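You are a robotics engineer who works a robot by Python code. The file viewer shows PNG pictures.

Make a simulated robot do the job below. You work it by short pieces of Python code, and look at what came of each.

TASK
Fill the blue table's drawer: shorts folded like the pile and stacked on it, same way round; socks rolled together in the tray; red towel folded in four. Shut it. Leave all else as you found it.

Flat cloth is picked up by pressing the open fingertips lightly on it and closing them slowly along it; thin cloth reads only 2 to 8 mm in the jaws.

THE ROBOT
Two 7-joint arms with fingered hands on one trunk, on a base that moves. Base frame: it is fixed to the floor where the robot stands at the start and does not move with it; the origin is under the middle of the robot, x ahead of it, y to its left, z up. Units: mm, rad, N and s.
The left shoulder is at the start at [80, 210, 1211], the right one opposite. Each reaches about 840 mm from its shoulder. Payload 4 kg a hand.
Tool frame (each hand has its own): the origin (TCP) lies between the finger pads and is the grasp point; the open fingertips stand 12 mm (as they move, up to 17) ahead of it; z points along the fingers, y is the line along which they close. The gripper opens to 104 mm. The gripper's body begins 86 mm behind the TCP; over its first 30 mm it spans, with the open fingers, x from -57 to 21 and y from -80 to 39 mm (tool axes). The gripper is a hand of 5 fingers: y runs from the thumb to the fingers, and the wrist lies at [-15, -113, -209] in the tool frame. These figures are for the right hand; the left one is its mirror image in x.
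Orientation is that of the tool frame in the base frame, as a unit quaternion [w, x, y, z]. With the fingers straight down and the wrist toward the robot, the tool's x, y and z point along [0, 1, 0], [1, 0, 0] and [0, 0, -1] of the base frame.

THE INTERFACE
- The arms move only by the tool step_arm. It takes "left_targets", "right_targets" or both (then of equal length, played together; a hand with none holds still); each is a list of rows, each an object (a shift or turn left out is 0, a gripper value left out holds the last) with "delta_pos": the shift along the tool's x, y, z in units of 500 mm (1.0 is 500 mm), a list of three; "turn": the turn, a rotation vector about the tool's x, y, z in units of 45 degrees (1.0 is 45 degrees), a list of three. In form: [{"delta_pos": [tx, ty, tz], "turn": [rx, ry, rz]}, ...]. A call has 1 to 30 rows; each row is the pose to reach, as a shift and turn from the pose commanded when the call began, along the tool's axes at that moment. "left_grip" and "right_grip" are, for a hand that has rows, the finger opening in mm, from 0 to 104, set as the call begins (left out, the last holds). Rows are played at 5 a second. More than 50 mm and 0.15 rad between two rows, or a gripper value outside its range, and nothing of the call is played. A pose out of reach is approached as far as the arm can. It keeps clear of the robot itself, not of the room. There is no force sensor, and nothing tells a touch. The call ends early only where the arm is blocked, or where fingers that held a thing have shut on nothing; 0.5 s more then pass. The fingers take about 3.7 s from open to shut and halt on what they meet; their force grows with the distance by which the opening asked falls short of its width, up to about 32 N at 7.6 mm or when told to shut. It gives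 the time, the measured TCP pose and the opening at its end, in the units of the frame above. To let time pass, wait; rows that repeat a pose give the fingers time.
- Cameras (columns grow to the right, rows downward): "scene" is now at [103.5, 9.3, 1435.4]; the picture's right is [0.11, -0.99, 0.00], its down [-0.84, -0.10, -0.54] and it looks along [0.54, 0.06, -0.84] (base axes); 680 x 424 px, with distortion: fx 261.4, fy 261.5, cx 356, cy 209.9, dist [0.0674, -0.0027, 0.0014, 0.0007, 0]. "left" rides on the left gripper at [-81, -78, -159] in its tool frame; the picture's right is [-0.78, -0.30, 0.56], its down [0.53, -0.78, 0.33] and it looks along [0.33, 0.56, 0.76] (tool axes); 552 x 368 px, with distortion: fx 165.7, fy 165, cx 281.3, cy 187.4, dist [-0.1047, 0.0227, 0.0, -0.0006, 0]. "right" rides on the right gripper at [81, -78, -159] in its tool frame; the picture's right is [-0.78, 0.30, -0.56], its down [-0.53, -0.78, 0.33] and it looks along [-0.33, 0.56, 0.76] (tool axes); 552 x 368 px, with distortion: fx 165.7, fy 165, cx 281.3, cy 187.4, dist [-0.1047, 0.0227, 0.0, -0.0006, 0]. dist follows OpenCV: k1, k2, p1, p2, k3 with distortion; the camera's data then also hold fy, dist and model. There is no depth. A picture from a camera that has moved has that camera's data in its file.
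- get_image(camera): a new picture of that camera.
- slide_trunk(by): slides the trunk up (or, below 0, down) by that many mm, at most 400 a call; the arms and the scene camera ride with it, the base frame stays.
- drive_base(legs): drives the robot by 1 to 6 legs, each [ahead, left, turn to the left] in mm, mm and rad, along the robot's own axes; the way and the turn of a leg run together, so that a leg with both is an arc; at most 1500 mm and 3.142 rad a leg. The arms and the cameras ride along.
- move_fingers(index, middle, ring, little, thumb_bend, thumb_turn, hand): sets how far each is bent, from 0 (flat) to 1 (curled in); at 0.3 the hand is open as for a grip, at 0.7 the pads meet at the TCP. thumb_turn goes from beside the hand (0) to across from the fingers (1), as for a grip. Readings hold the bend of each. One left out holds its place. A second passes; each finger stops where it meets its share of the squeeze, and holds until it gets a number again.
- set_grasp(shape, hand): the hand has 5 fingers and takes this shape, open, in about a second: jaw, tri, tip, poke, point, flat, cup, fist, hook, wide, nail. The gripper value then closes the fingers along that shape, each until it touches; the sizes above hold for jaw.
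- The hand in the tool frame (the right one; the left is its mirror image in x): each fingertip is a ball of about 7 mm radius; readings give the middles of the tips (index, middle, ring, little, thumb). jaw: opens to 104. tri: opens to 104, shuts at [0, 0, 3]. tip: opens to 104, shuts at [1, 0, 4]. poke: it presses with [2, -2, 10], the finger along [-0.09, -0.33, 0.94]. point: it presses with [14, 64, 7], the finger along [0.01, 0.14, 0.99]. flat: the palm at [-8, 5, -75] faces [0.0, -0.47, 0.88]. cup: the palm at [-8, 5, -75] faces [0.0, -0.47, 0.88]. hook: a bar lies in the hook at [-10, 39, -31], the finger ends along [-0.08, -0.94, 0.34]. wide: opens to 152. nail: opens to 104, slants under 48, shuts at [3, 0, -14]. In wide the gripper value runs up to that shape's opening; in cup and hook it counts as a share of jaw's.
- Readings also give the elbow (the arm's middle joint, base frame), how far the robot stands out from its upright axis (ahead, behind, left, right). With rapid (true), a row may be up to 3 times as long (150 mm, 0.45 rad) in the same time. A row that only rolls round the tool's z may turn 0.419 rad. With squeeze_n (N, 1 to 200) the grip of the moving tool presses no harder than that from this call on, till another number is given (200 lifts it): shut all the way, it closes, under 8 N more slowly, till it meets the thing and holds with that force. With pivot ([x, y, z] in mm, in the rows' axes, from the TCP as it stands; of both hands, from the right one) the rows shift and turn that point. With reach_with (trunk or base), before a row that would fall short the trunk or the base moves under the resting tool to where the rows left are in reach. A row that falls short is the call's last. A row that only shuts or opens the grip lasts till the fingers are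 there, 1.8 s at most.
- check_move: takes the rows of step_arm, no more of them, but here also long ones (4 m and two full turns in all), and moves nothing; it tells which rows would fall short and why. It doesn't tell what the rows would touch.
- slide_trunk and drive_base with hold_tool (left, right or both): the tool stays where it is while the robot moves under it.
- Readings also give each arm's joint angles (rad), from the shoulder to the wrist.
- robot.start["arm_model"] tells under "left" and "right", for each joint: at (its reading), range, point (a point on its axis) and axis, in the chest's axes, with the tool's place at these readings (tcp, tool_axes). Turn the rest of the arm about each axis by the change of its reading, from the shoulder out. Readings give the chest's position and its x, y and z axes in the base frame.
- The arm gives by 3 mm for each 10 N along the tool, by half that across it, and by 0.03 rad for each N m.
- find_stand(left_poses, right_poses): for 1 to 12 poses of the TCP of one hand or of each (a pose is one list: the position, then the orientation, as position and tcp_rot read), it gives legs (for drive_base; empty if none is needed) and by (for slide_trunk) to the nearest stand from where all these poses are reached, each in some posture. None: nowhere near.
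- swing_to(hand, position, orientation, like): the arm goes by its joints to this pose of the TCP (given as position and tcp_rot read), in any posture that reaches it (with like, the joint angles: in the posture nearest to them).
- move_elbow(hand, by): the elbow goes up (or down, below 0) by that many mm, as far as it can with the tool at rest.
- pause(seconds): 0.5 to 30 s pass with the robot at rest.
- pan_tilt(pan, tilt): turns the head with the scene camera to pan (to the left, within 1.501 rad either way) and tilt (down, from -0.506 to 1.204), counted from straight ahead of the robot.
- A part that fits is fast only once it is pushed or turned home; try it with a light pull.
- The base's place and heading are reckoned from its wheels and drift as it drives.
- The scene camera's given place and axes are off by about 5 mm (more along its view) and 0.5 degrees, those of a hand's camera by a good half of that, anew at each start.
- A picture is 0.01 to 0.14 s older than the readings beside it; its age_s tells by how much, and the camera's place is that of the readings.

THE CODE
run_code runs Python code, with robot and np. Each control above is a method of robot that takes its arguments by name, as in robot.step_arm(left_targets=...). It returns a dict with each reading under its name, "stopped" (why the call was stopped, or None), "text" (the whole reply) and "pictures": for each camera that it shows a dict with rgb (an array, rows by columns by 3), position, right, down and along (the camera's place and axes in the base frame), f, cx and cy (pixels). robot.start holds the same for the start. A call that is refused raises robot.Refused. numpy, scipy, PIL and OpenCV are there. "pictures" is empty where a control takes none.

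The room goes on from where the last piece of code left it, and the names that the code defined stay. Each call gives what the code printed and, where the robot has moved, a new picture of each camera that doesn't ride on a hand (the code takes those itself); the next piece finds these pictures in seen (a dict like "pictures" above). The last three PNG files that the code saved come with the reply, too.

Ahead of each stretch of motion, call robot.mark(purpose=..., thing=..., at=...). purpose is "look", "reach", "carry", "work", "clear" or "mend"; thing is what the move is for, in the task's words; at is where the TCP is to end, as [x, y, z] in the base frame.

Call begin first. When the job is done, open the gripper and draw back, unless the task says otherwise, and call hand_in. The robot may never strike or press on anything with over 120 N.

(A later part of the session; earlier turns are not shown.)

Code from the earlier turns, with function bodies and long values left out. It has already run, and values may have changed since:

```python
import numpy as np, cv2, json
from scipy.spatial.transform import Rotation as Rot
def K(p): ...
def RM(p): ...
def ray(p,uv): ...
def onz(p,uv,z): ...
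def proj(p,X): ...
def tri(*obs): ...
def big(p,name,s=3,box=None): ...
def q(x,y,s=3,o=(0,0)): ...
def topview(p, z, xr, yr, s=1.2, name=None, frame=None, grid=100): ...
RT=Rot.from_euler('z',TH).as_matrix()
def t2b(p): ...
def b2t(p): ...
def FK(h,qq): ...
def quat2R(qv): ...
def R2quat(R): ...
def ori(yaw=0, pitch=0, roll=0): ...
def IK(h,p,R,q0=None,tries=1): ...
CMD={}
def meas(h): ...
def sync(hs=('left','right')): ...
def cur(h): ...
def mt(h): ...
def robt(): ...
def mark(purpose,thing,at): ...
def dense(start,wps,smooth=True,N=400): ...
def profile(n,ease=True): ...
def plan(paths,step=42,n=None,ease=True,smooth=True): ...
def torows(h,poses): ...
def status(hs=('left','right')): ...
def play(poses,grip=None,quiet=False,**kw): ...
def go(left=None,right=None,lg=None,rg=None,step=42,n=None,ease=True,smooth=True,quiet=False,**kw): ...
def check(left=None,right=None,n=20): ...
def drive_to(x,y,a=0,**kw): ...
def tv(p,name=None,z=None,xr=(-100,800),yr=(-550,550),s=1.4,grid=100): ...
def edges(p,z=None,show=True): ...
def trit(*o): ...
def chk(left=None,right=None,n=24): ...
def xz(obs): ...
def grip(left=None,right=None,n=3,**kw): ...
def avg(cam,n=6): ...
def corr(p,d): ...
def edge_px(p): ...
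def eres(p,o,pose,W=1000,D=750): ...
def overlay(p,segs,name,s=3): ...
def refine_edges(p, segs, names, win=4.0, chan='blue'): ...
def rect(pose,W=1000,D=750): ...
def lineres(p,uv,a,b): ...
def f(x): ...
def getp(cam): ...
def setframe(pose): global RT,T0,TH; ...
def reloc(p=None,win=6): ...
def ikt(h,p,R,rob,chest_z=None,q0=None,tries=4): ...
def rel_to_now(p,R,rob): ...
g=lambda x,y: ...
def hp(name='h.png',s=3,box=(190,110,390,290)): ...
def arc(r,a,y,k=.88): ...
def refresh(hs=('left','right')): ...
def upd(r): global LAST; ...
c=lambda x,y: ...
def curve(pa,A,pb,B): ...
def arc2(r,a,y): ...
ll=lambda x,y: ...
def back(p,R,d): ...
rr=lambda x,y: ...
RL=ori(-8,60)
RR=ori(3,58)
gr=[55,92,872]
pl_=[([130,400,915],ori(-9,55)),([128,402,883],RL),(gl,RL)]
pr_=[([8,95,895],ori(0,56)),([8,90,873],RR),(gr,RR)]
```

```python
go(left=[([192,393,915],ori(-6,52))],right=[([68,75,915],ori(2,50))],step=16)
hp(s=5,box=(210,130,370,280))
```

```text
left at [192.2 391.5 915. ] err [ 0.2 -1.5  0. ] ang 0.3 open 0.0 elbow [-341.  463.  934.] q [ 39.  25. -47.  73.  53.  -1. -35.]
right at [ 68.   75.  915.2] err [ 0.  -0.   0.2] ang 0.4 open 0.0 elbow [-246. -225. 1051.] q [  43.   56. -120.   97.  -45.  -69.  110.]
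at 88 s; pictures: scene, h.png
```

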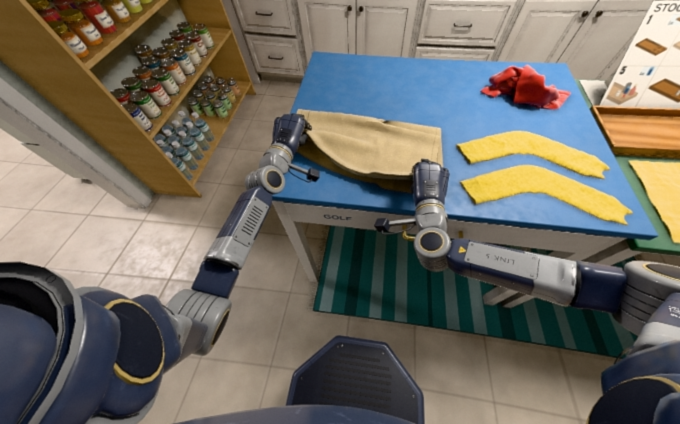

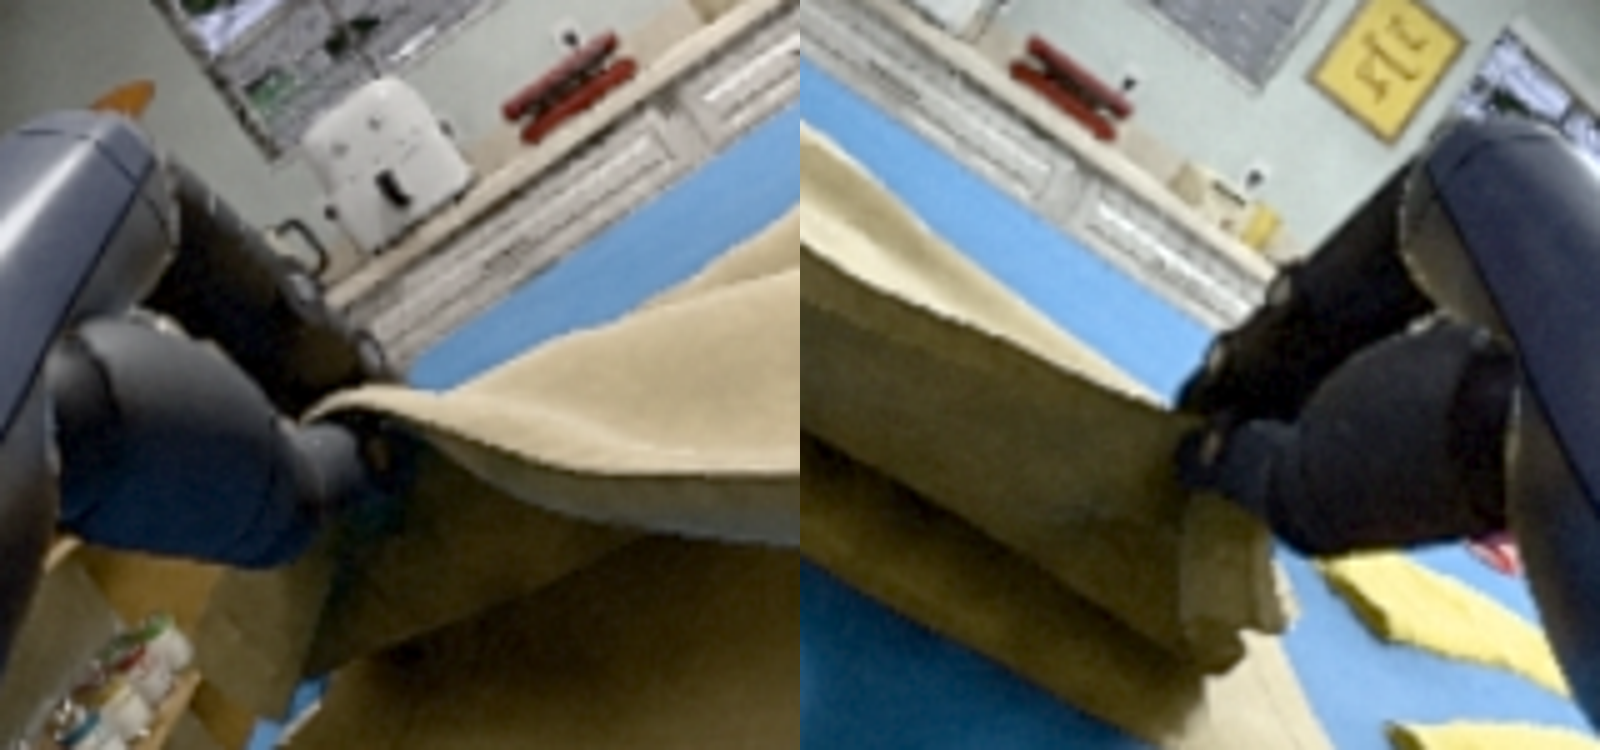

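```python
go(left=[(arc2(184,150,393),ori(-4,38)),(arc2(186,122,393),ori(0,24))],right=[(arc2(298,150,56),ori(0,36)),(arc2(300,122,48),ori(0,22))],step=26)
S9=getp('scene');big(S9,'c.png',6,(250,40,490,220));hp(s=2.0.__int__(),box=(80,30,480,360))
```

```text
left at [ 265.7  391.5 1010.4] err [-0.7 -1.5  0.7] ang 0.1 open 0.0 elbow [-192.  402. 1015.] q [  5.  53.  -4.  61.   5. -53.  -1.]
right at [ 205.6   47.6 1106.8] err [-0.4 -0.4  0.4] ang 0.2 open 0.0 elbow [-167. -202. 1223.] q [ 29.  93. -83.  77.  44. -59.  59.]
at 92 s; pictures: scene, c.png, h.png
```

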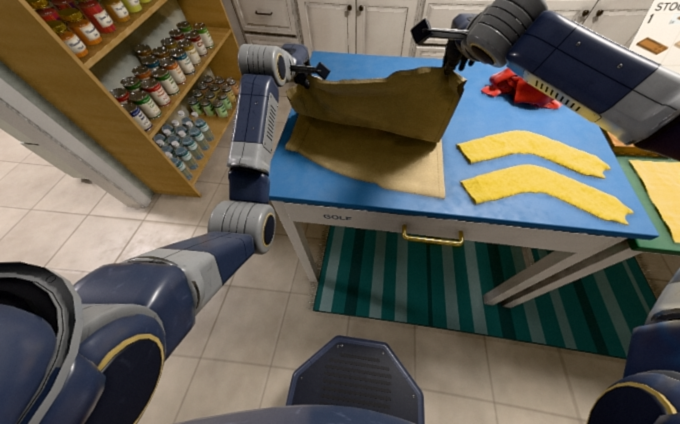

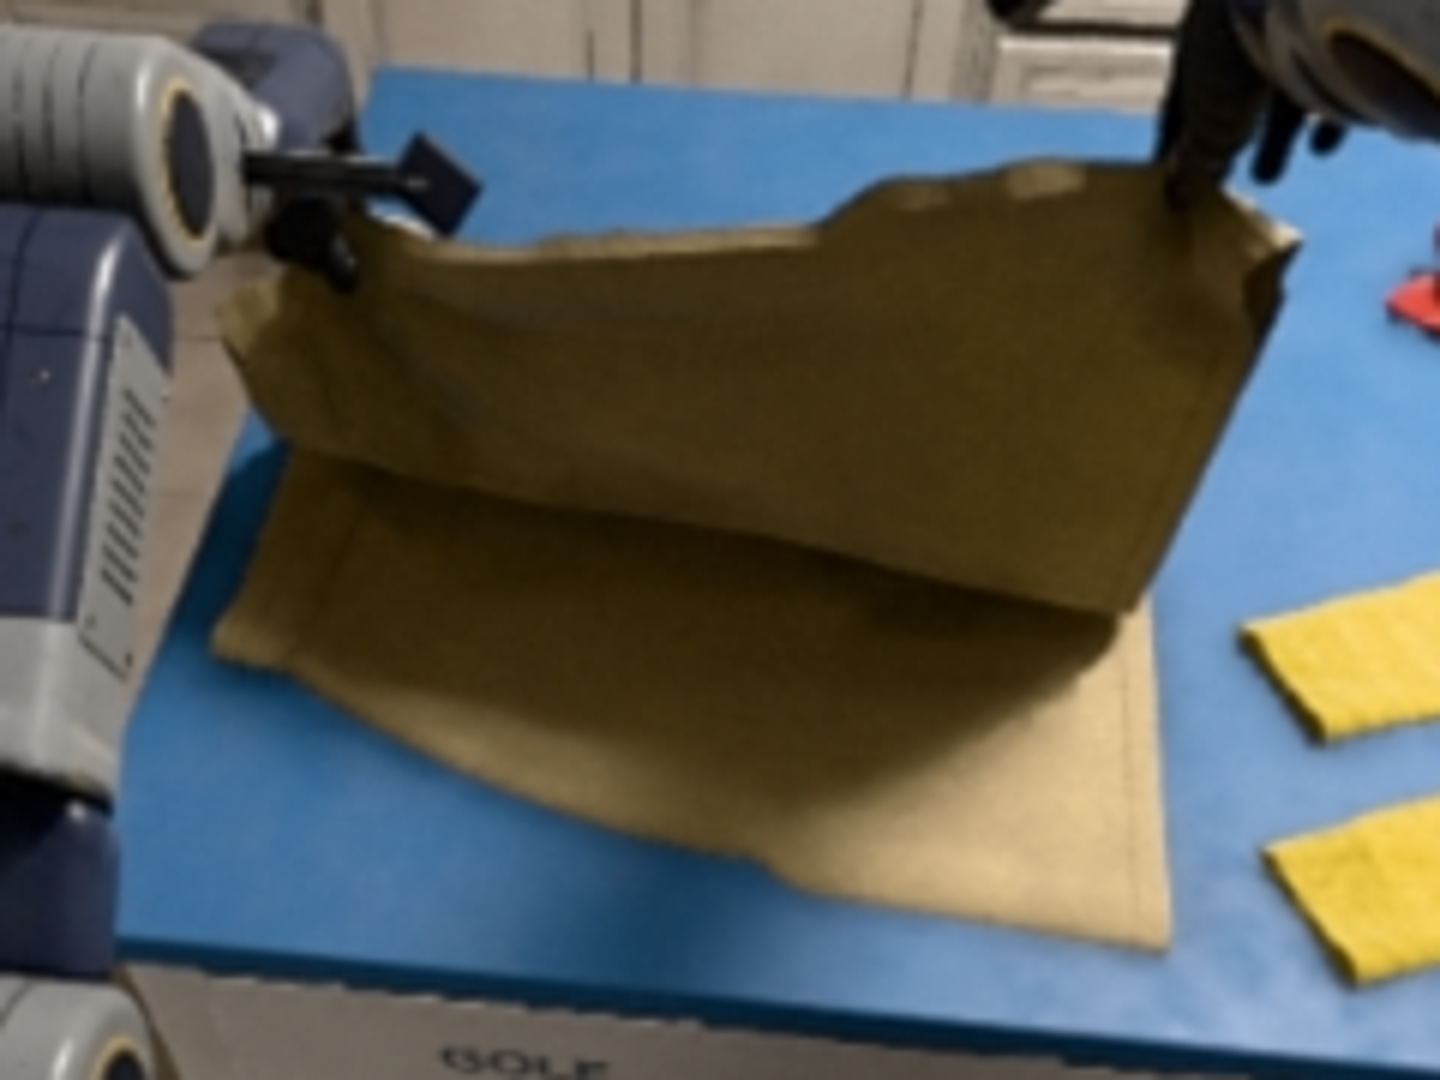

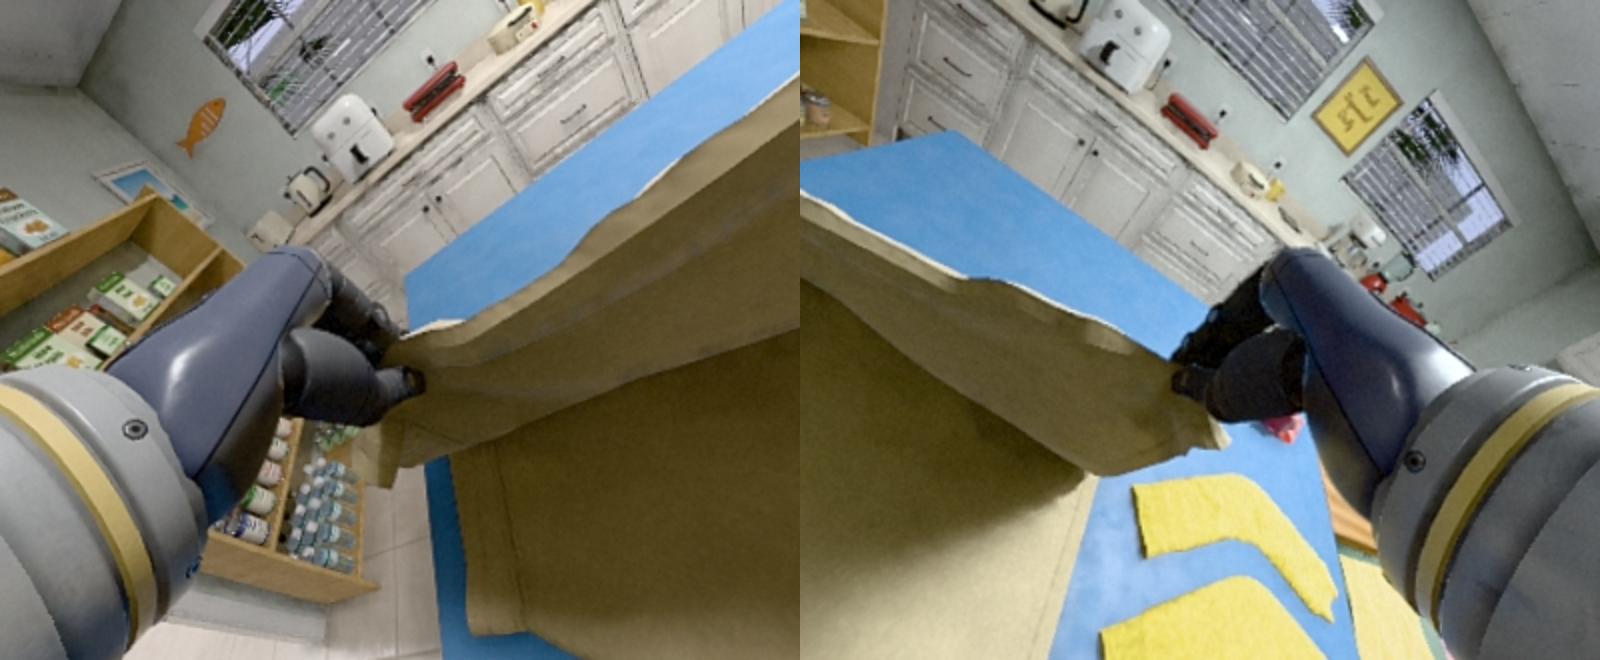

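```python
go(left=[([305,393,1030],ori(0,28)),([335,393,1034],ori(0,30))],right=[([270,45,1135],ori(0,27)),([335,42,1138],ori(0,30))],step=24)
S9=getp('scene');big(S9,'c.png',6,(250,40,490,220));R9=getp('right');big(R9,'r.png',2.5);tv(S9,'t.png',z=848,xr=(-50,480),yr=(-100,520),s=1.6,grid=50)
```

```text
left at [ 334.6  392.3 1034.9] err [-0.4 -0.7  0.9] ang 0.2 open 0.0 elbow [-157.  400. 1063.] q [  4.  65.  -4.  41.   6. -38.  -3.]
right at [ 334.    41.6 1137.9] err [-1.  -0.4 -0.1] ang 0.4 open 0.0 elbow [-131. -123. 1225.] q [ 12.  93. -82.  39.  46. -40.  44.]
at 95 s; pictures: scene, c.png, r.png, t.png
```

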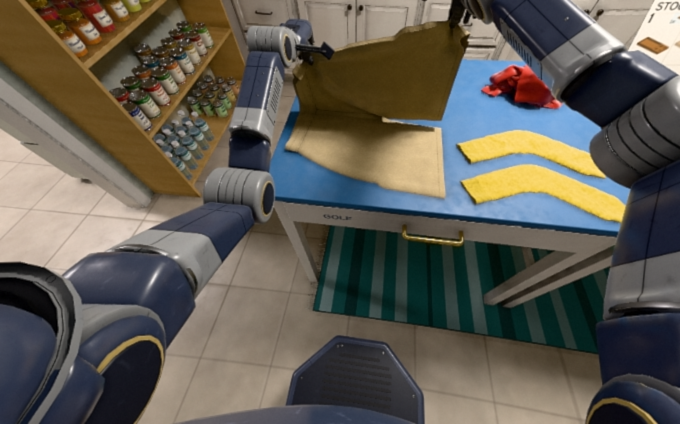

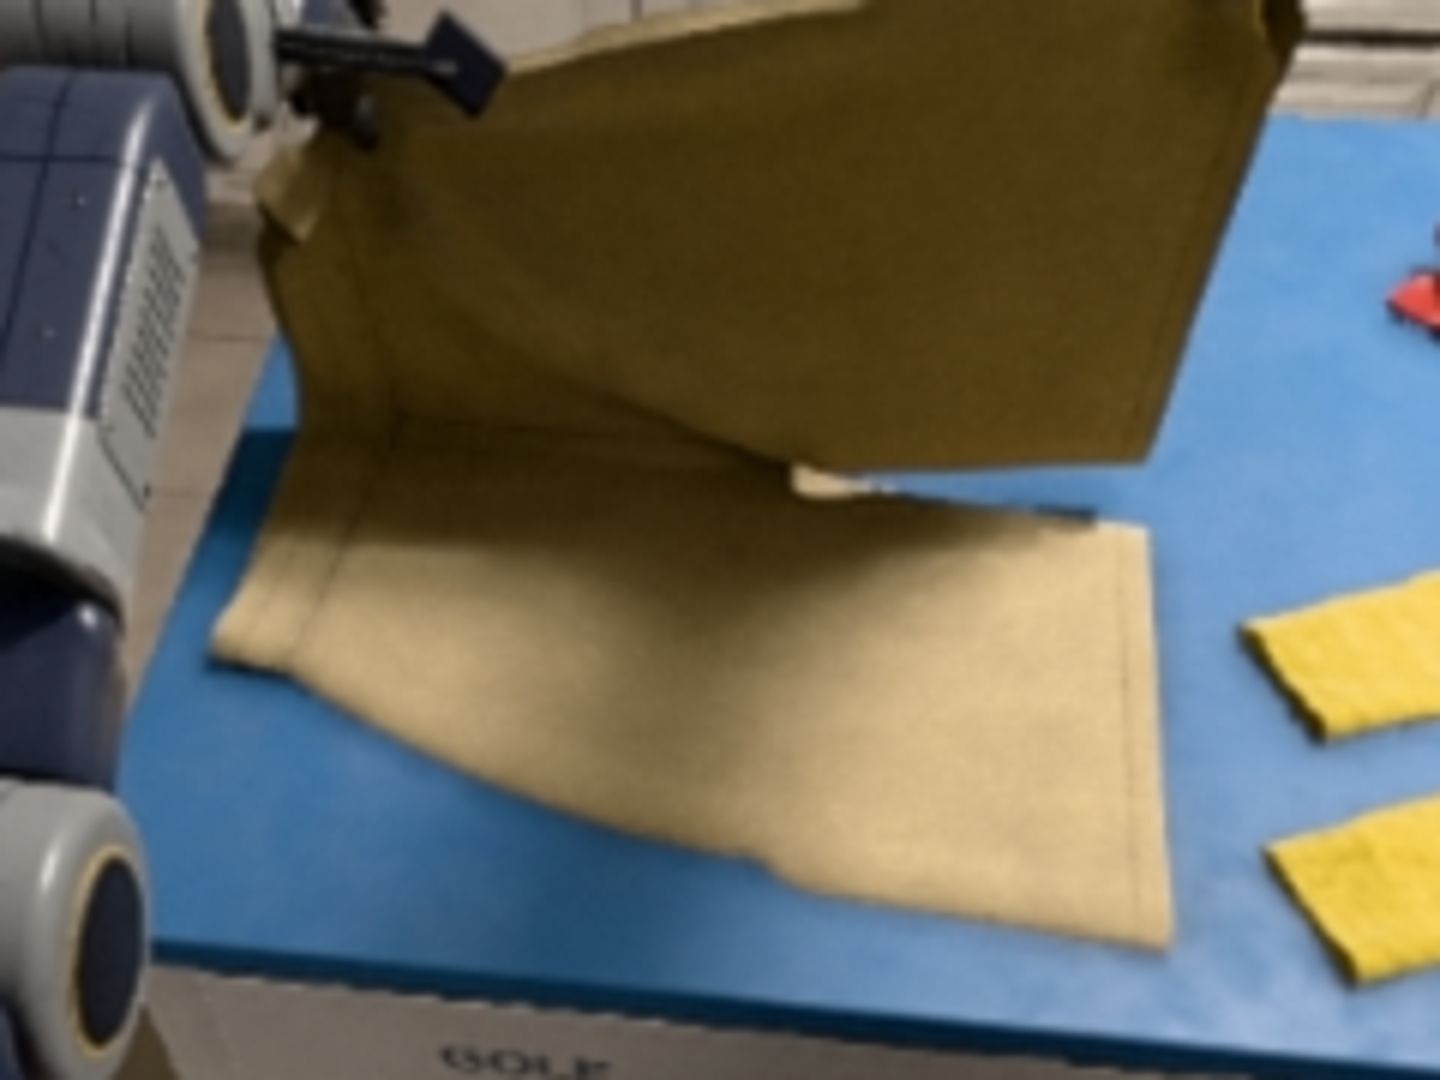

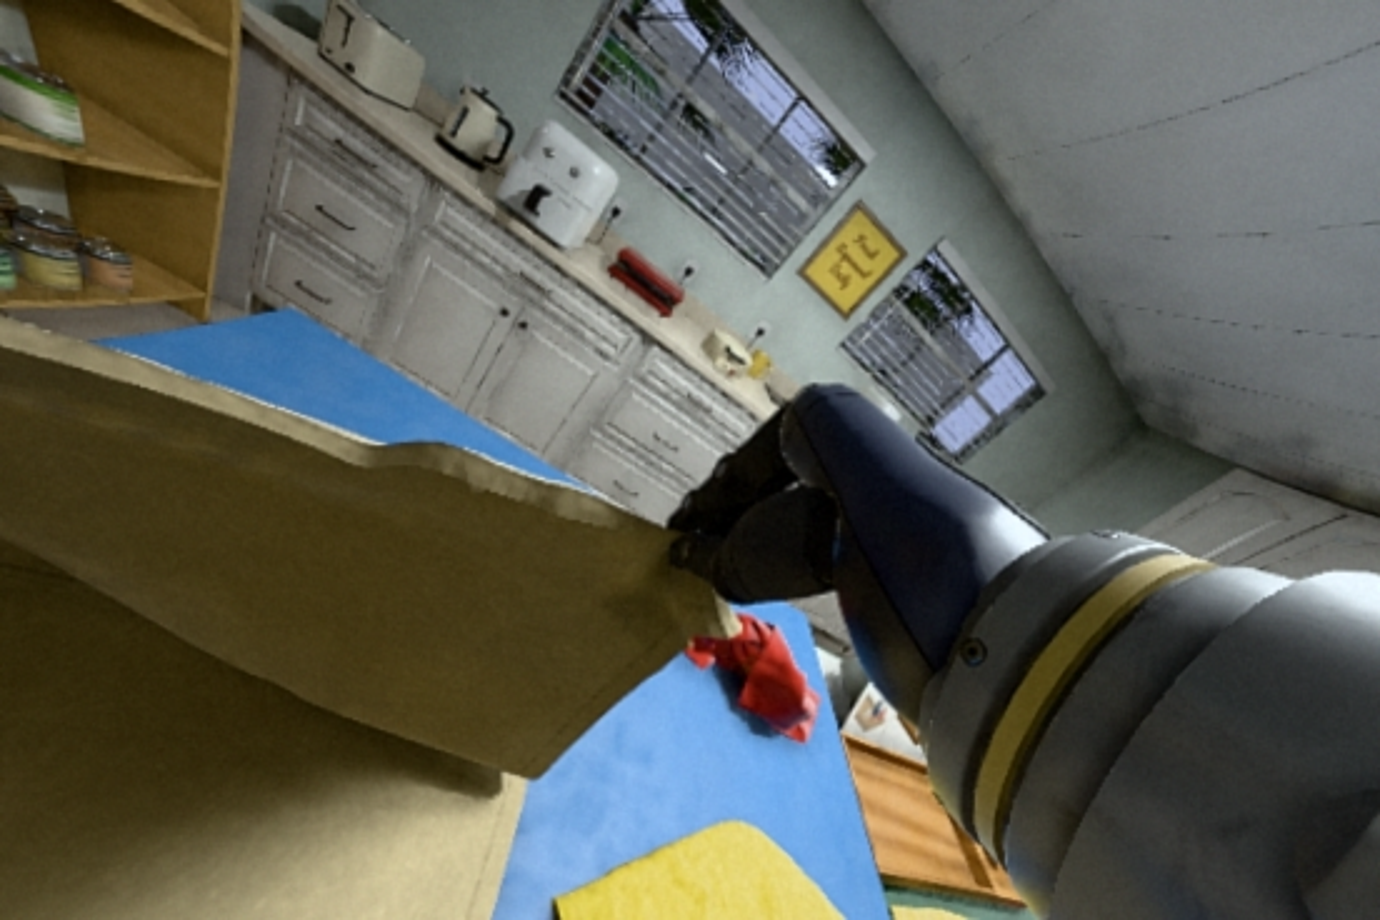

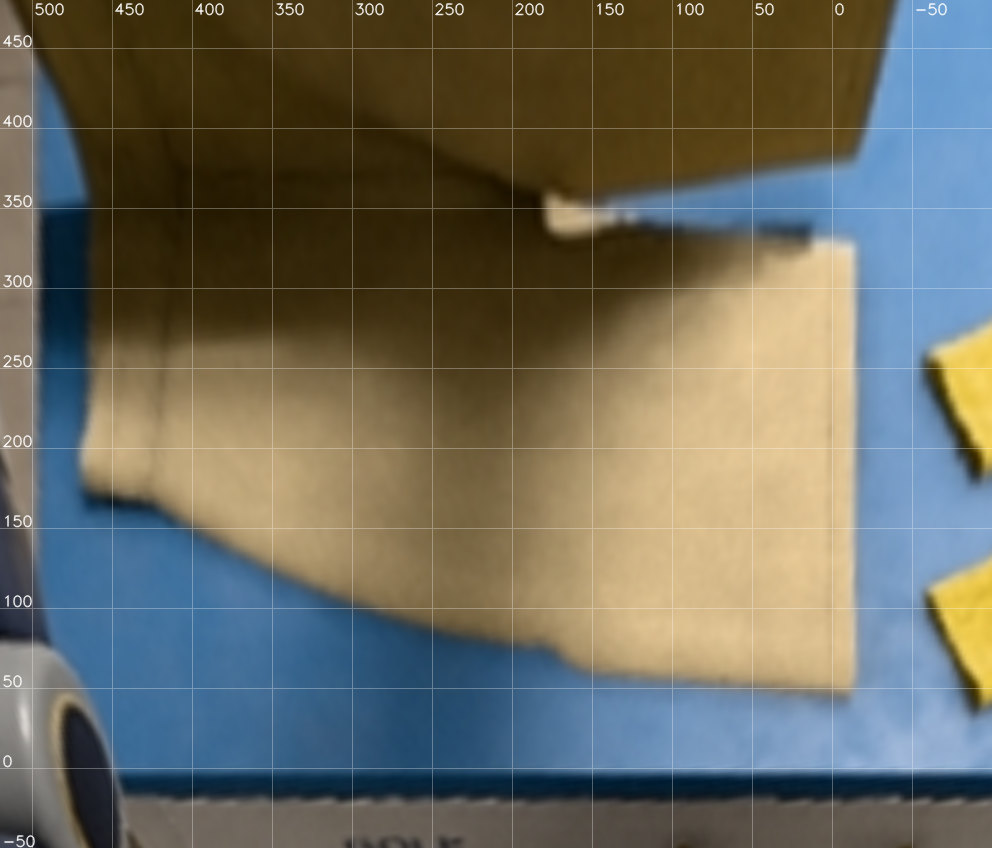

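```python
print(trit((S9,q(1147,462,6,(250,40))),(R9,q(535,779,2.5))))
mark('work','shorts',[178,393,880])
go(left=[([325,393,1012],ori(0,30)),([262,393,968],ori(0,38)),([210,393,922],ori(0,48)),([186,393,893],ori(0,55))],
   right=[([318,38,1100],ori(0,30)),([205,37,1015],ori(0,38)),([110,37,935],ori(0,48)),([70,37,892],ori(0,55))],step=30)
S9=getp('scene');tv(S9,'t.png',z=856,xr=(-50,420),yr=(-100,520),s=2,grid=50);hp(s=3,box=(150,80,420,320))
```

```text
(array([309.9,   2.2, 902.3]), [0.9, 0.9])
left at [186.3 392.  894.4] err [ 0.3 -1.   1.4] ang 0.3 open 0.0 elbow [-353.  413.  921.] q [ 20.  18. -22.  70.  16.   5.  -9.]
right at [ 68.6  36.2 892.1] err [-1.4 -0.8  0.1] ang 0.1 open 0.0 elbow [-318. -228. 1002.] q [  57.   43. -120.   92.  -65.  -60.  113.]
at 99 s; pictures: scene, t.png, h.png
```

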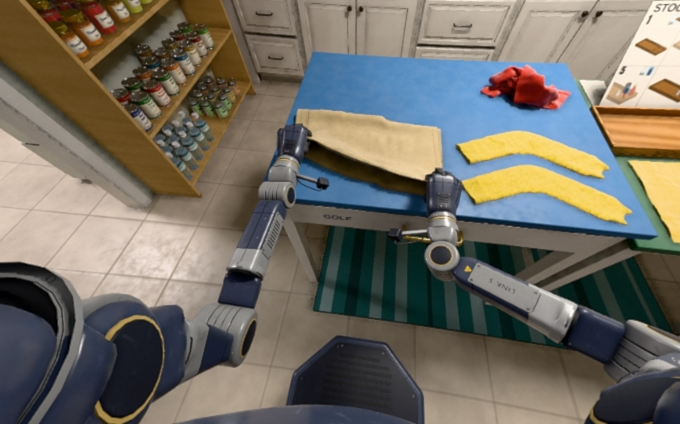

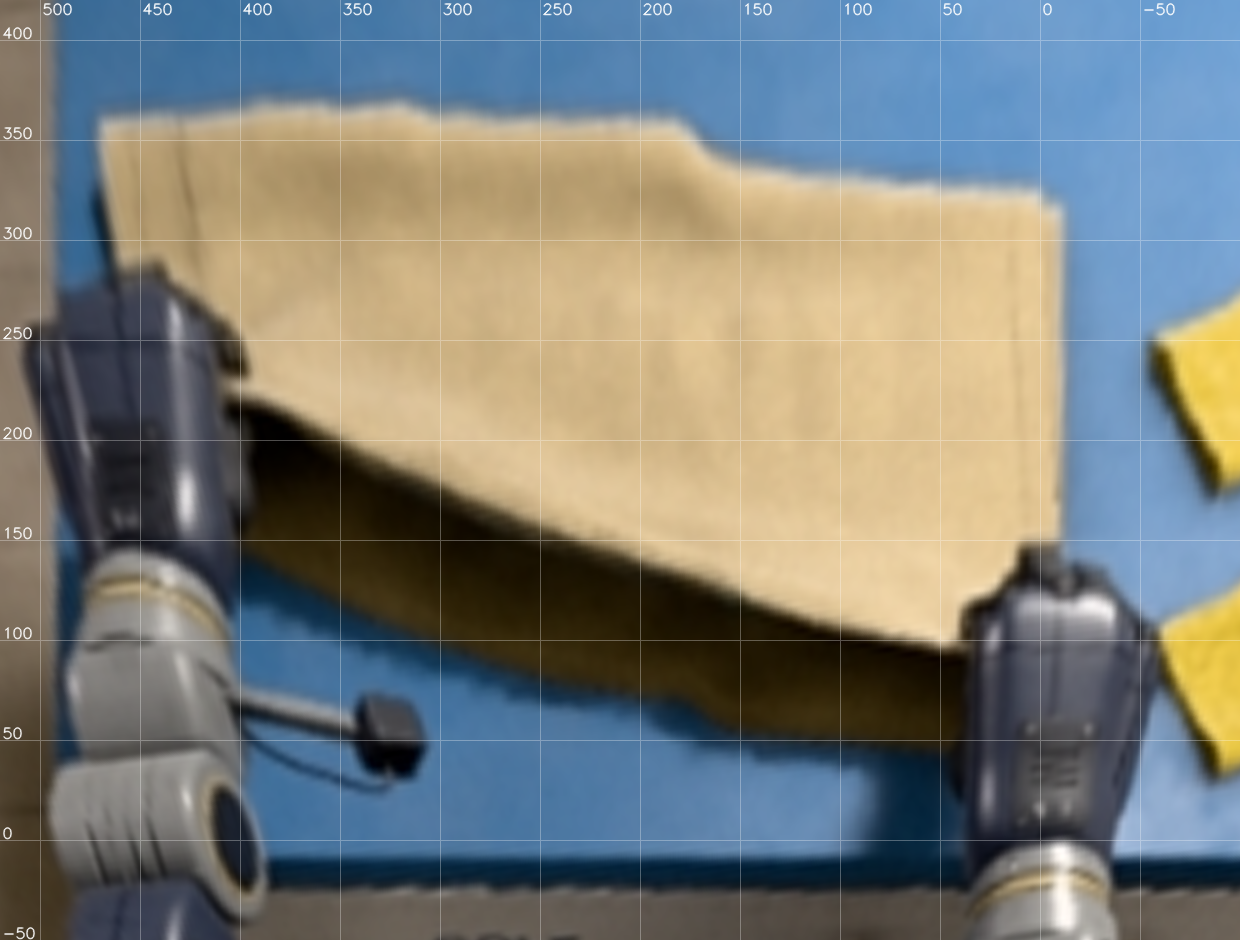

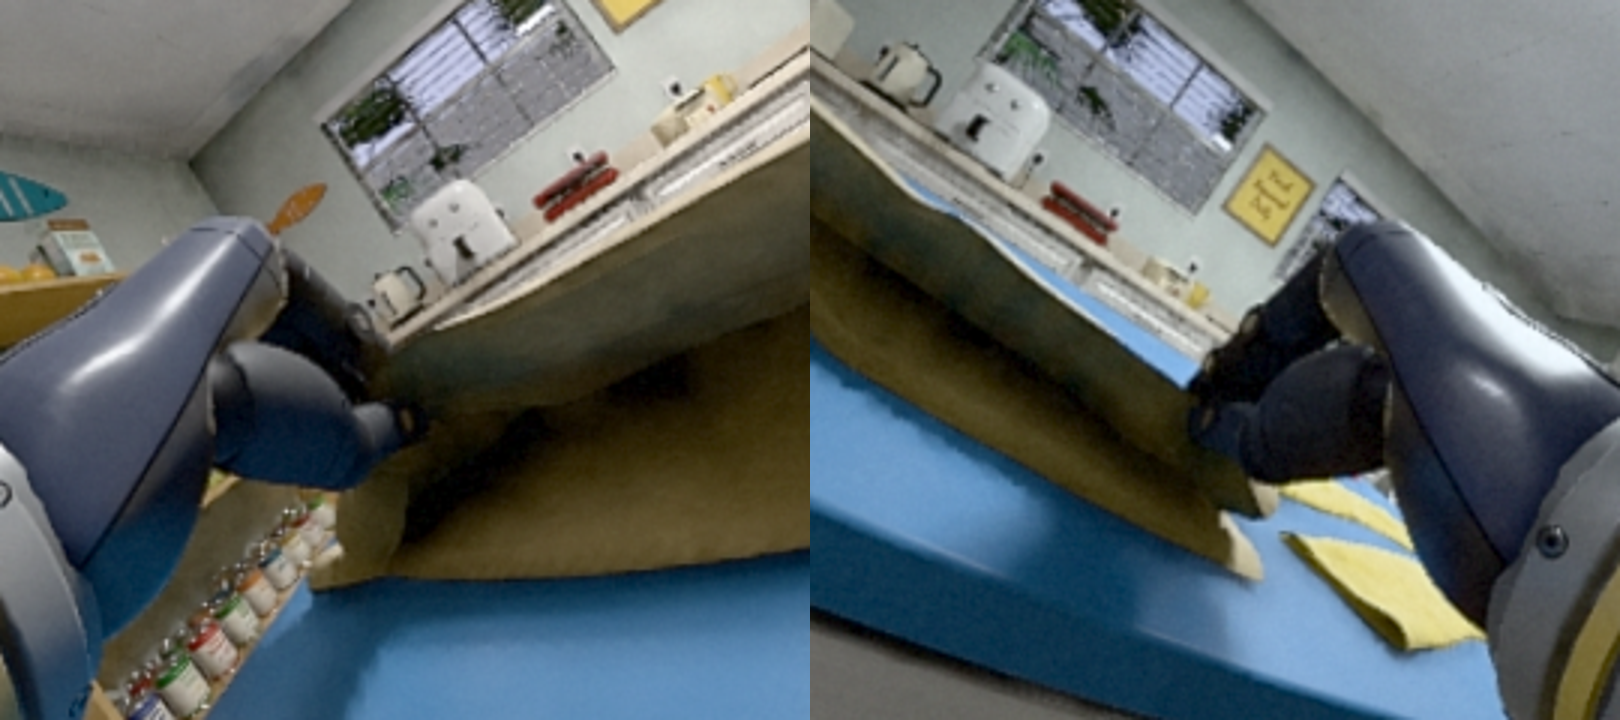

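```python
go(left=[([179,393,881],ori(0,61))],right=[([60,35,878],ori(0,61))],step=14,quiet=True)
mark('clear','shorts',[110,393,890])
go(left=[([176,393,884],None)],right=[([58,35,881],None)],lg=26,rg=26,n=4,quiet=True)
go(left=[([125,393,885],None),([80,400,920],ori(0,45))],right=[([10,35,882],None),([-50,25,880],ori(0,60))],step=28)
S9=getp('scene');tv(S9,'t.png',z=856,xr=(-50,420),yr=(-100,520),s=2,grid=50);big(getp('left'),'l.png',2.5)
```

```text
MSG: right hand out of reach, approached as far as the arm can: row 7 (row 7: joint 3 at its end (1 is at the shoulder); short by 11.0 mm and 0.0 rad)
left at [ 79.2 399.4 920.5] err [-0.8 -0.6  0.5] ang 0.4 open 28.8 elbow [-414.  558.  969.] q [  82.   35. -105.  101.  -38.  -28.   74.]
right at [-40.4  27.2 880.5] err [9.6 2.2 0.5] ang 0.4 open 26.2 elbow [-357. -251. 1008.] q [  71.   44. -147.   99.  -80.  -78.  120.]
at 105 s; pictures: scene, t.png, l.png
```

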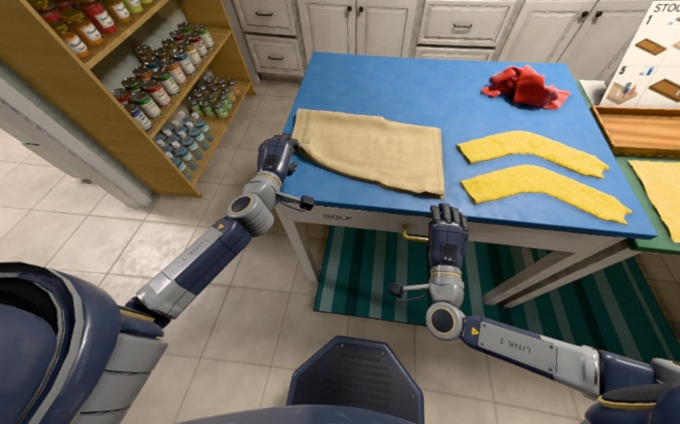

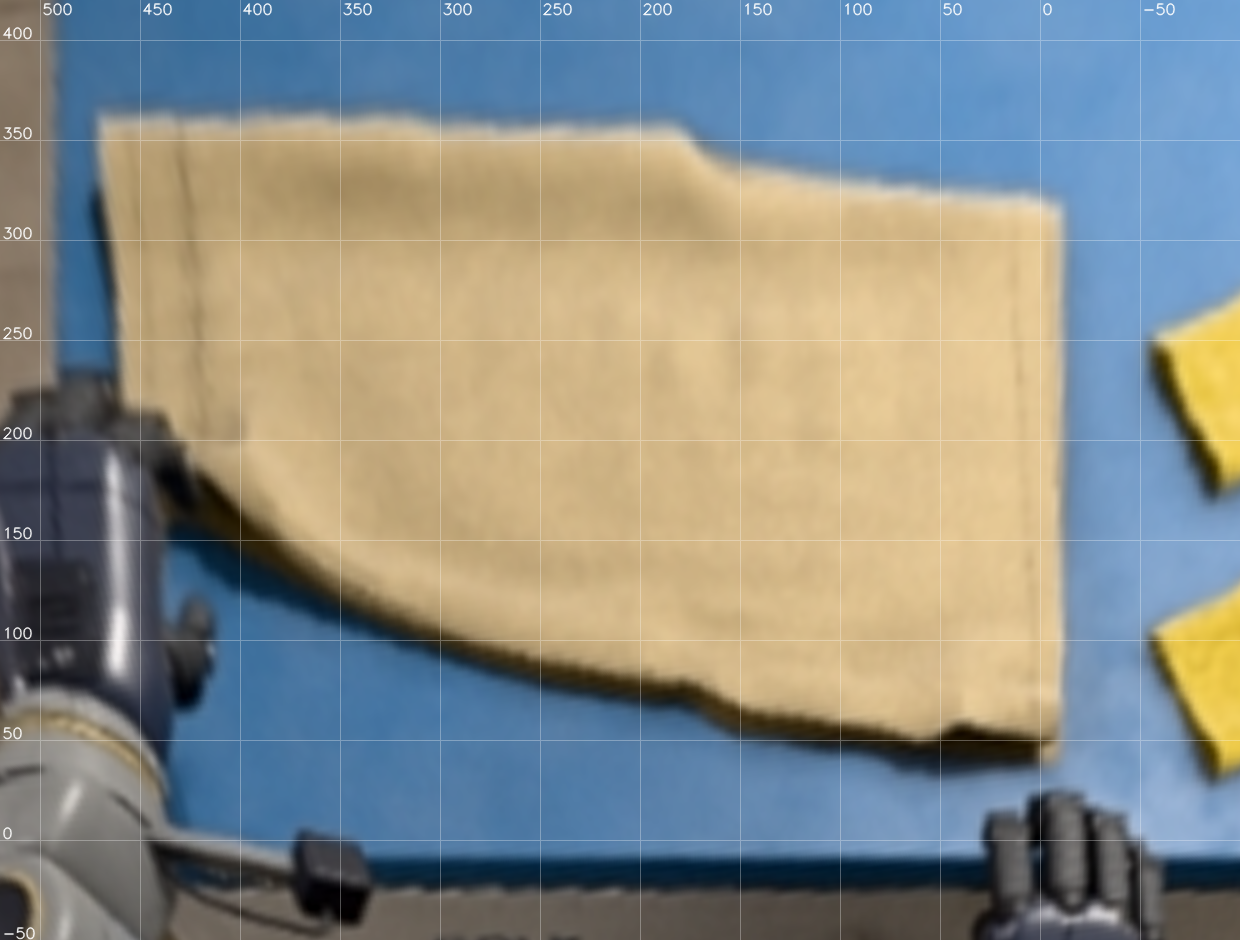

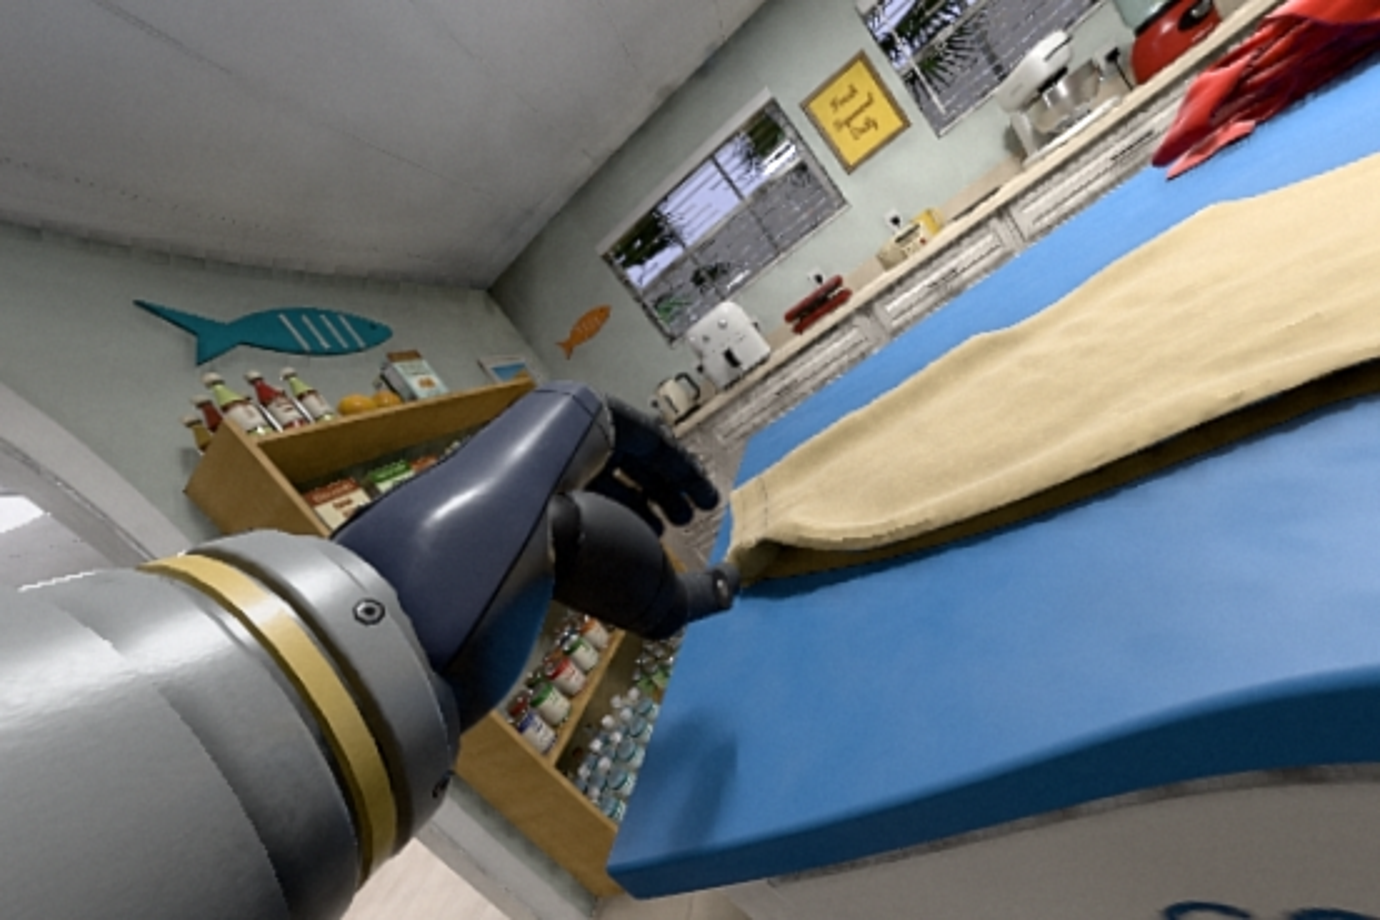

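```python
def play(poses,grip=None,quiet=False,**kw):
    grip=grip or {}
    n=len(next(iter(poses.values())))
    k=int(np.ceil(n/30)); m=int(np.ceil(n/k))
    for i in range(0,n,m):
        a=dict(kw)
        for h in poses:
            a[h+'_targets']=torows(h,poses[h][i:i+m])
            if h in grip and i==0: a[h+'_grip']=grip[h]
        r=upd(robot.step_arm(**a))
        if r['stopped'] or 'out of reach' in r['text']:
            print('STOPPED:',r['stopped']); sync(list(poses)); status(list(poses)); return False
        for h in poses:
            p,R=poses[h][i:i+m][-1]; CMD[h]=(t2b(p),RT@R)
    if not quiet: status(list(poses))
    return True
refresh();sync()
ql=np.radians([70,50,-80,70,20,-60,30])
for st in ([-120,175,-5],[-120,175,-12],[-150,210,-10]):
    rb=[st[0],st[1],np.radians(st[2])];print(st);qq=ql
    for p,R in (([252,474,832],ori(-90,25)),([252,540,832],ori(-90,25)),([252,514,857],ori(-90,52)),([252,400,1050],ori(-90,15)),([252,267,1090],ori(-90,0)),([252,120,1030],ori(-90,-25)),([252,37,878],ori(-90,-45))):
        o=ikt('left',p,R,rb,q0=qq);qq=np.radians(o[0]);print('   ',o)
```

```text
[-120, 175, -5]
    (array([  89.,   45.,  -79.,   68.,  104., -102., -105.]), np.float64(0.0), array([-23., 588., 999.]))
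    (array([  85.,   52.,  -76.,   54.,  106., -107., -114.]), np.float64(0.0), array([  -3.,  609., 1023.]))
    (array([  71.,   67., -133.,   32.,    0.,  114.,   42.]), np.float64(1.9), array([  77.,  639., 1105.]))
    (array([  86.,  112., -107.,  102.,  -14.,   67.,   82.]), np.float64(0.0), array([   1.,  651., 1332.]))
    (array([ 65., 123., -92., 112., -28.,  53., 123.]), np.float64(0.0), array([  82.,  605., 1375.]))
    (array([   8.,  123., -112.,   93.,  -53.,   58.,  166.]), np.float64(0.0), array([ 222.,  409., 1381.]))
    (array([ -27.,   95., -128.,   56.,  -63.,   70.,  170.]), np.float64(0.0), array([ 235.,  230., 1253.]))
[-120, 175, -12]
    (array([ 101.,   43.,  -78.,   70.,  101., -106., -106.]), np.float64(0.0), array([-16., 566., 991.]))
    (array([  96.,   51.,  -74.,   55.,  104., -111., -115.]), np.float64(0.0), array([   4.,  593., 1018.]))
    (array([-95., -65.,  56.,  36., -12., 114.,  45.]), np.float64(5.1), array([  63.,  633., 1095.]))
    (array([-85., -65., 114., 105., -59.,  99., 118.]), np.float64(0.0), array([  13.,  632., 1077.]))
    (array([-48., 123.,  88., 117.,  81., 108.,  37.]), np.float64(0.0), array([ 110.,  135., 1374.]))
    (array([-79., 105.,  91., 100.,  87.,  89.,  82.]), np.float64(0.0), array([ -27.,   73., 1288.]))
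    (array([-76.,  81.,  99.,  64.,  87.,  81., 114.]), np.float64(0.0), array([ -11.,   66., 1168.]))
[-150, 210, -10]
    (array([  92.,   44.,  -79.,   70.,  103.,  -99., -102.]), np.float64(0.0), array([-28., 608., 993.]))
    (array([  89.,   50.,  -75.,   57.,  106., -105., -111.]), np.float64(0.0), array([ -12.,  629., 1016.]))
    (array([  81.,   54.,  -93.,   36.,  143., -114., -123.]), np.float64(0.0), array([  25.,  639., 1038.]))
    (array([ 88.,  81., -81., 102., 131., -79., -67.]), np.float64(0.0), array([   4.,  696., 1163.]))
    (array([ 62., 102., -79., 109., 125., -65., -35.]), np.float64(0.0), array([ 129.,  646., 1272.]))
    (array([ 12., 108., -98.,  87., 110., -72.,  -8.]), np.float64(0.0), array([ 247.,  432., 1307.]))
    (array([ -24.,   87., -112.,   45.,  102.,  -80.,  -12.]), np.float64(0.0), array([ 223.,  251., 1202.]))
at 105 s; pictures: none, as the robot has not moved
```

```python
Rx=lambda a:Rot.from_euler('x',a,degrees=True).as_matrix()
for yaw in (-60,-50):
  for st in ([-120,175,0],[-170,230,0]):
    rb=[st[0],st[1],np.radians(st[2])];print(yaw,st);qq=np.radians([80,45,-80,70,90,-80,-90]);R0_=ori(yaw,55)
    for p,R in (([230,470,832],ori(yaw,25)),([230,536,832],ori(yaw,25)),([252,514,857],R0_),([252,400,1050],Rx(30)@R0_),([252,267,1090],Rx(50)@R0_),([252,120,1030],Rx(75)@R0_),([252,37,878],Rx(100)@R0_)):
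        o=ikt('left',p,R,rb,q0=qq,tries=1);qq=np.radians(o[0]);print('   ',o[0],o[1],o[2])
```

```text
-60 [-120, 175, 0]
    [ 106.   16.  -64.   89.   78. -103.  -90.] 0.0 [-80. 453. 922.]
    [  99.   28.  -58.   77.   86. -102.  -94.] 0.0 [-78. 513. 943.]
    [  88.   27.  -48.   56.  108. -109. -104.] 0.0 [-53. 508. 938.]
    [ 85.  32. -48. 120.  95. -96. -57.] 0.0 [-43. 531. 950.]
    [ 48.  58. -51. 134.  71. -91. -14.] 0.0 [ 114.  579. 1044.]
    [   1.   73.  -71.  112.   46. -103.    9.] 0.0 [ 243.  406. 1120.]
    [-29.  67. -85.  70.  38. -98.   4.] 0.0 [ 209.  267. 1094.]
-60 [-170, 230, 0]
    [103.  29. -88.  90.  90. -77. -82.] 0.0 [-145.  577.  950.]
    [ 98.  36. -80.  80.  98. -82. -88.] 0.0 [-136.  609.  968.]
    [  89.   30.  -69.   61.  120.  -92. -106.] 0.0 [-109.  581.  948.]
    [ 80.  43. -64. 118.  92. -74. -51.] 0.0 [-74. 638. 987.]
    [ 39.  70. -62. 123.  65. -78.  -6.] 0.0 [ 113.  630. 1102.]
    [ -5.  82. -76.  95.  51. -91.   7.] 0.0 [ 205.  434. 1167.]
    [-40.  74. -87.  45.  46. -86.  -4.] 0.0 [ 142.  271. 1127.]
-50 [-120, 175, 0]
    [ 106.    5.  -53.   95.   67. -105.  -89.] 0.0 [-60. 393. 912.]
    [ 100.   19.  -49.   83.   77. -103.  -90.] 0.0 [-71. 464. 924.]
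    [  95.   18.  -43.   65.  101. -105. -101.] 0.0 [-61. 462. 922.]
    [ 88.  21. -46. 127.  87. -95. -58.] 0.0 [-53. 480. 927.]
    [ 43.  50. -50. 142.  54. -96. -12.] 0.0 [ 112.  546. 1011.]
    [  -4.   66.  -71.  116.   28. -110.    7.] 0.0 [ 229.  383. 1082.]
    [ -31.   61.  -83.   73.   22. -102.    5.] 0.0 [ 192.  267. 1064.]
-50 [-170, 230, 0]
    [105.   3. -66.  97.  65. -93. -82.] 0.0 [-111.  442.  912.]
    [ 98.  17. -60.  87.  77. -91. -83.] 0.0 [-120.  516.  923.]
    [  92.   15.  -52.   70.  103.  -93. -100.] 0.0 [-110.  504.  919.]
    [ 76.  25. -54. 126.  76. -81. -51.] 0.0 [-78. 557. 936.]
    [ 34.  61. -60. 130.  46. -85.  -3.] 0.0 [ 112.  599. 1060.]
    [ -9.  74. -73.  99.  32. -99.   7.] 0.0 [ 194.  415. 1123.]
    [-40.  68. -82.  50.  28. -90.  -1.] 0.0 [ 133.  275. 1097.]
at 105 s; pictures: none, as the robot has not moved
```

```python
STAND2=[-180,225,0]
RG=ori(-60,18)
pl,Rl=rel_to_now([222,472,915],RG,STAND2);pr,Rr=rel_to_now([235,-90,975],ori(20,10),STAND2)
print(pl,pr)
lp=[([-10,410,935],ori(-30,30)),(pl,Rl)];rp=[([-55,-30,935],ori(8,35)),(pr,Rr)]
chk(left=lp,right=rp)
mark('reach','shorts',[222,472,840])
if go(left=lp,right=rp,lg=104,rg=40):
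    r=drive_to(*STAND2);S9=reloc(win=8);status()
    tv(S9,'t.png',z=856,xr=(-50,420),yr=(-100,560),s=2,grid=50);big(getp('left'),'l.png',2.5)
```

```text
[-97.4 418.1 915. ] [ -85.4 -143.9  975. ]
right hand would fall short: row 19 (row 19: the arm would meet the robot's body; short by 8.0 mm and 0.035 rad; another posture of the arm reaches the last pose; with reach_with the robot looks for a place from which the rows are in reach) [array([-60.1, 414.9, 927.9]), array([-71. , -89.9, 960.6])]
MSG: right hand out of reach, approached as far as the arm can: row 8 (row 8: the arm would meet the robot's body; short by 4.0 mm and 0.017 rad)
STOPPED: None
left at [-56.5 415.3 928.3] err [0. 0. 0.] ang 0.0 open 97.2 elbow [-405.  680. 1232.] q [  84.   92. -123.  106.   -7.   19.   77.]
right at [-69.2 -82.7 958.4] err [0. 0. 0.] ang 0.0 open 38.8 elbow [-395. -327. 1294.] q [  82.  103. -129.  128.  -19.  -27.  114.]
at 108 s; pictures: scene
```

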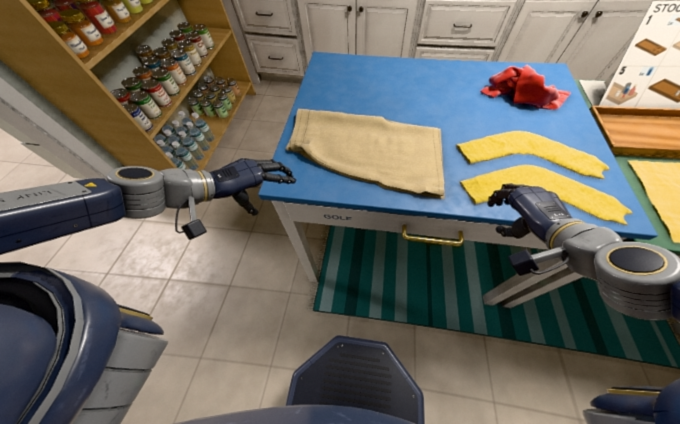

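```python
def swing(h,p,R,like=None):
    a=dict(hand=h,position=[float(v) for v in t2b(p)],orientation=R2quat(RT@R))
    if like is not None: a['like']=[float(v) for v in np.radians(like)]
    r=upd(robot.swing_to(**a));CMD[h]=(t2b(p),RT@R);status([h]);sync([h]);return r
def reach_ok(paths,n=None):
    ps=plan(paths,n=24,ease=False)
    r=robot.check_move(**{h+'_targets':torows(h,ps[h]) for h in ps})
    if 'every row is in reach' in r['text']: return True
    print('CHECK:',' | '.join(l for l in r['text'].split('\n') if 'fingertips' not in l)[:420]);return False
def go(left=None,right=None,lg=None,rg=None,step=42,n=None,ease=True,smooth=True,quiet=False,test=True,**kw):
    paths={h:w for h,w in (('left',left),('right',right)) if w is not None}
    g={h:v for h,v in (('left',lg),('right',rg)) if v is not None}
    ps=plan(paths,step,n,ease,smooth)
    if test:
        m=len(next(iter(ps.values())));idx=np.unique(np.linspace(0,m-1,min(m,30)).round().astype(int))
        r=robot.check_move(**{h+'_targets':torows(h,[ps[h][i] for i in idx]) for h in ps})
        if 'every row is in reach' not in r['text']:
            raise RuntimeError('not played: '+' | '.join(l for l in r['text'].split('\n') if 'fingertips' not in l)[:500])
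    return play(ps,g,quiet,**kw)
rb=robt()
a=ikt('left',pl,Rl,rb,q0=np.radians([100,25,-85,100,80,-80,-75]),tries=1);b=ikt('right',pr,Rr,rb,q0=np.radians([-15,10,0,120,-10,-75,10]),tries=1);print(a,b)
swing('right',pr,Rr,b[0]);swing('left',pl,Rl,a[0])
r=drive_to(*STAND2);S9=reloc(win=8);status()
tv(S9,'t.png',z=856,xr=(-50,420),yr=(-100,560),s=2,grid=50);big(getp('left'),'l.png',2.5)
```

```text
(array([ 93.,  36., -75., 102.,  87., -83., -61.]), np.float64(0.0), array([-449.,  553.,  968.])) (array([  21.,   21.,   22.,  119.,   35., -110.,  -42.]), np.float64(0.0), array([-336.,  -64.,  925.]))
right at [ -85.3 -144.1  975.3] err [ 0.2 -0.2  0.3] ang 0.2 open 38.8 elbow [-145.   50. 1294.] q [ -14.  105.  112.  120.  -54.  -93. -131.]
left at [-96.8 418.9 915.3] err [0.5 0.8 0.3] ang 0.2 open 97.2 elbow [-447.  543.  960.] q [ 93.  34. -73. 103.  85. -86. -62.]
stopped None robot [-160.224, 225.381, -0.011]
reloc [5.0132, 3.0313, 0.0029] {'front': 46, 'back': 41, 'left': 61} res 0.17
robot [-164.597, 222.824, -0.014]
left at [237.5 466.5 917.4] err [0. 0. 0.] ang 0.0 open 97.2 elbow [-93. 602. 964.] q [ 88.  36. -72.  99.  85. -83. -61.]
right at [244.  -95.4 977.4] err [0. 0. 0.] ang 0.0 open 38.8 elbow [ 189.  103. 1290.] q [ -15.  104.  113.  116.  -53.  -89. -127.]
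at 126 s; pictures: scene, t.png, l.png
```

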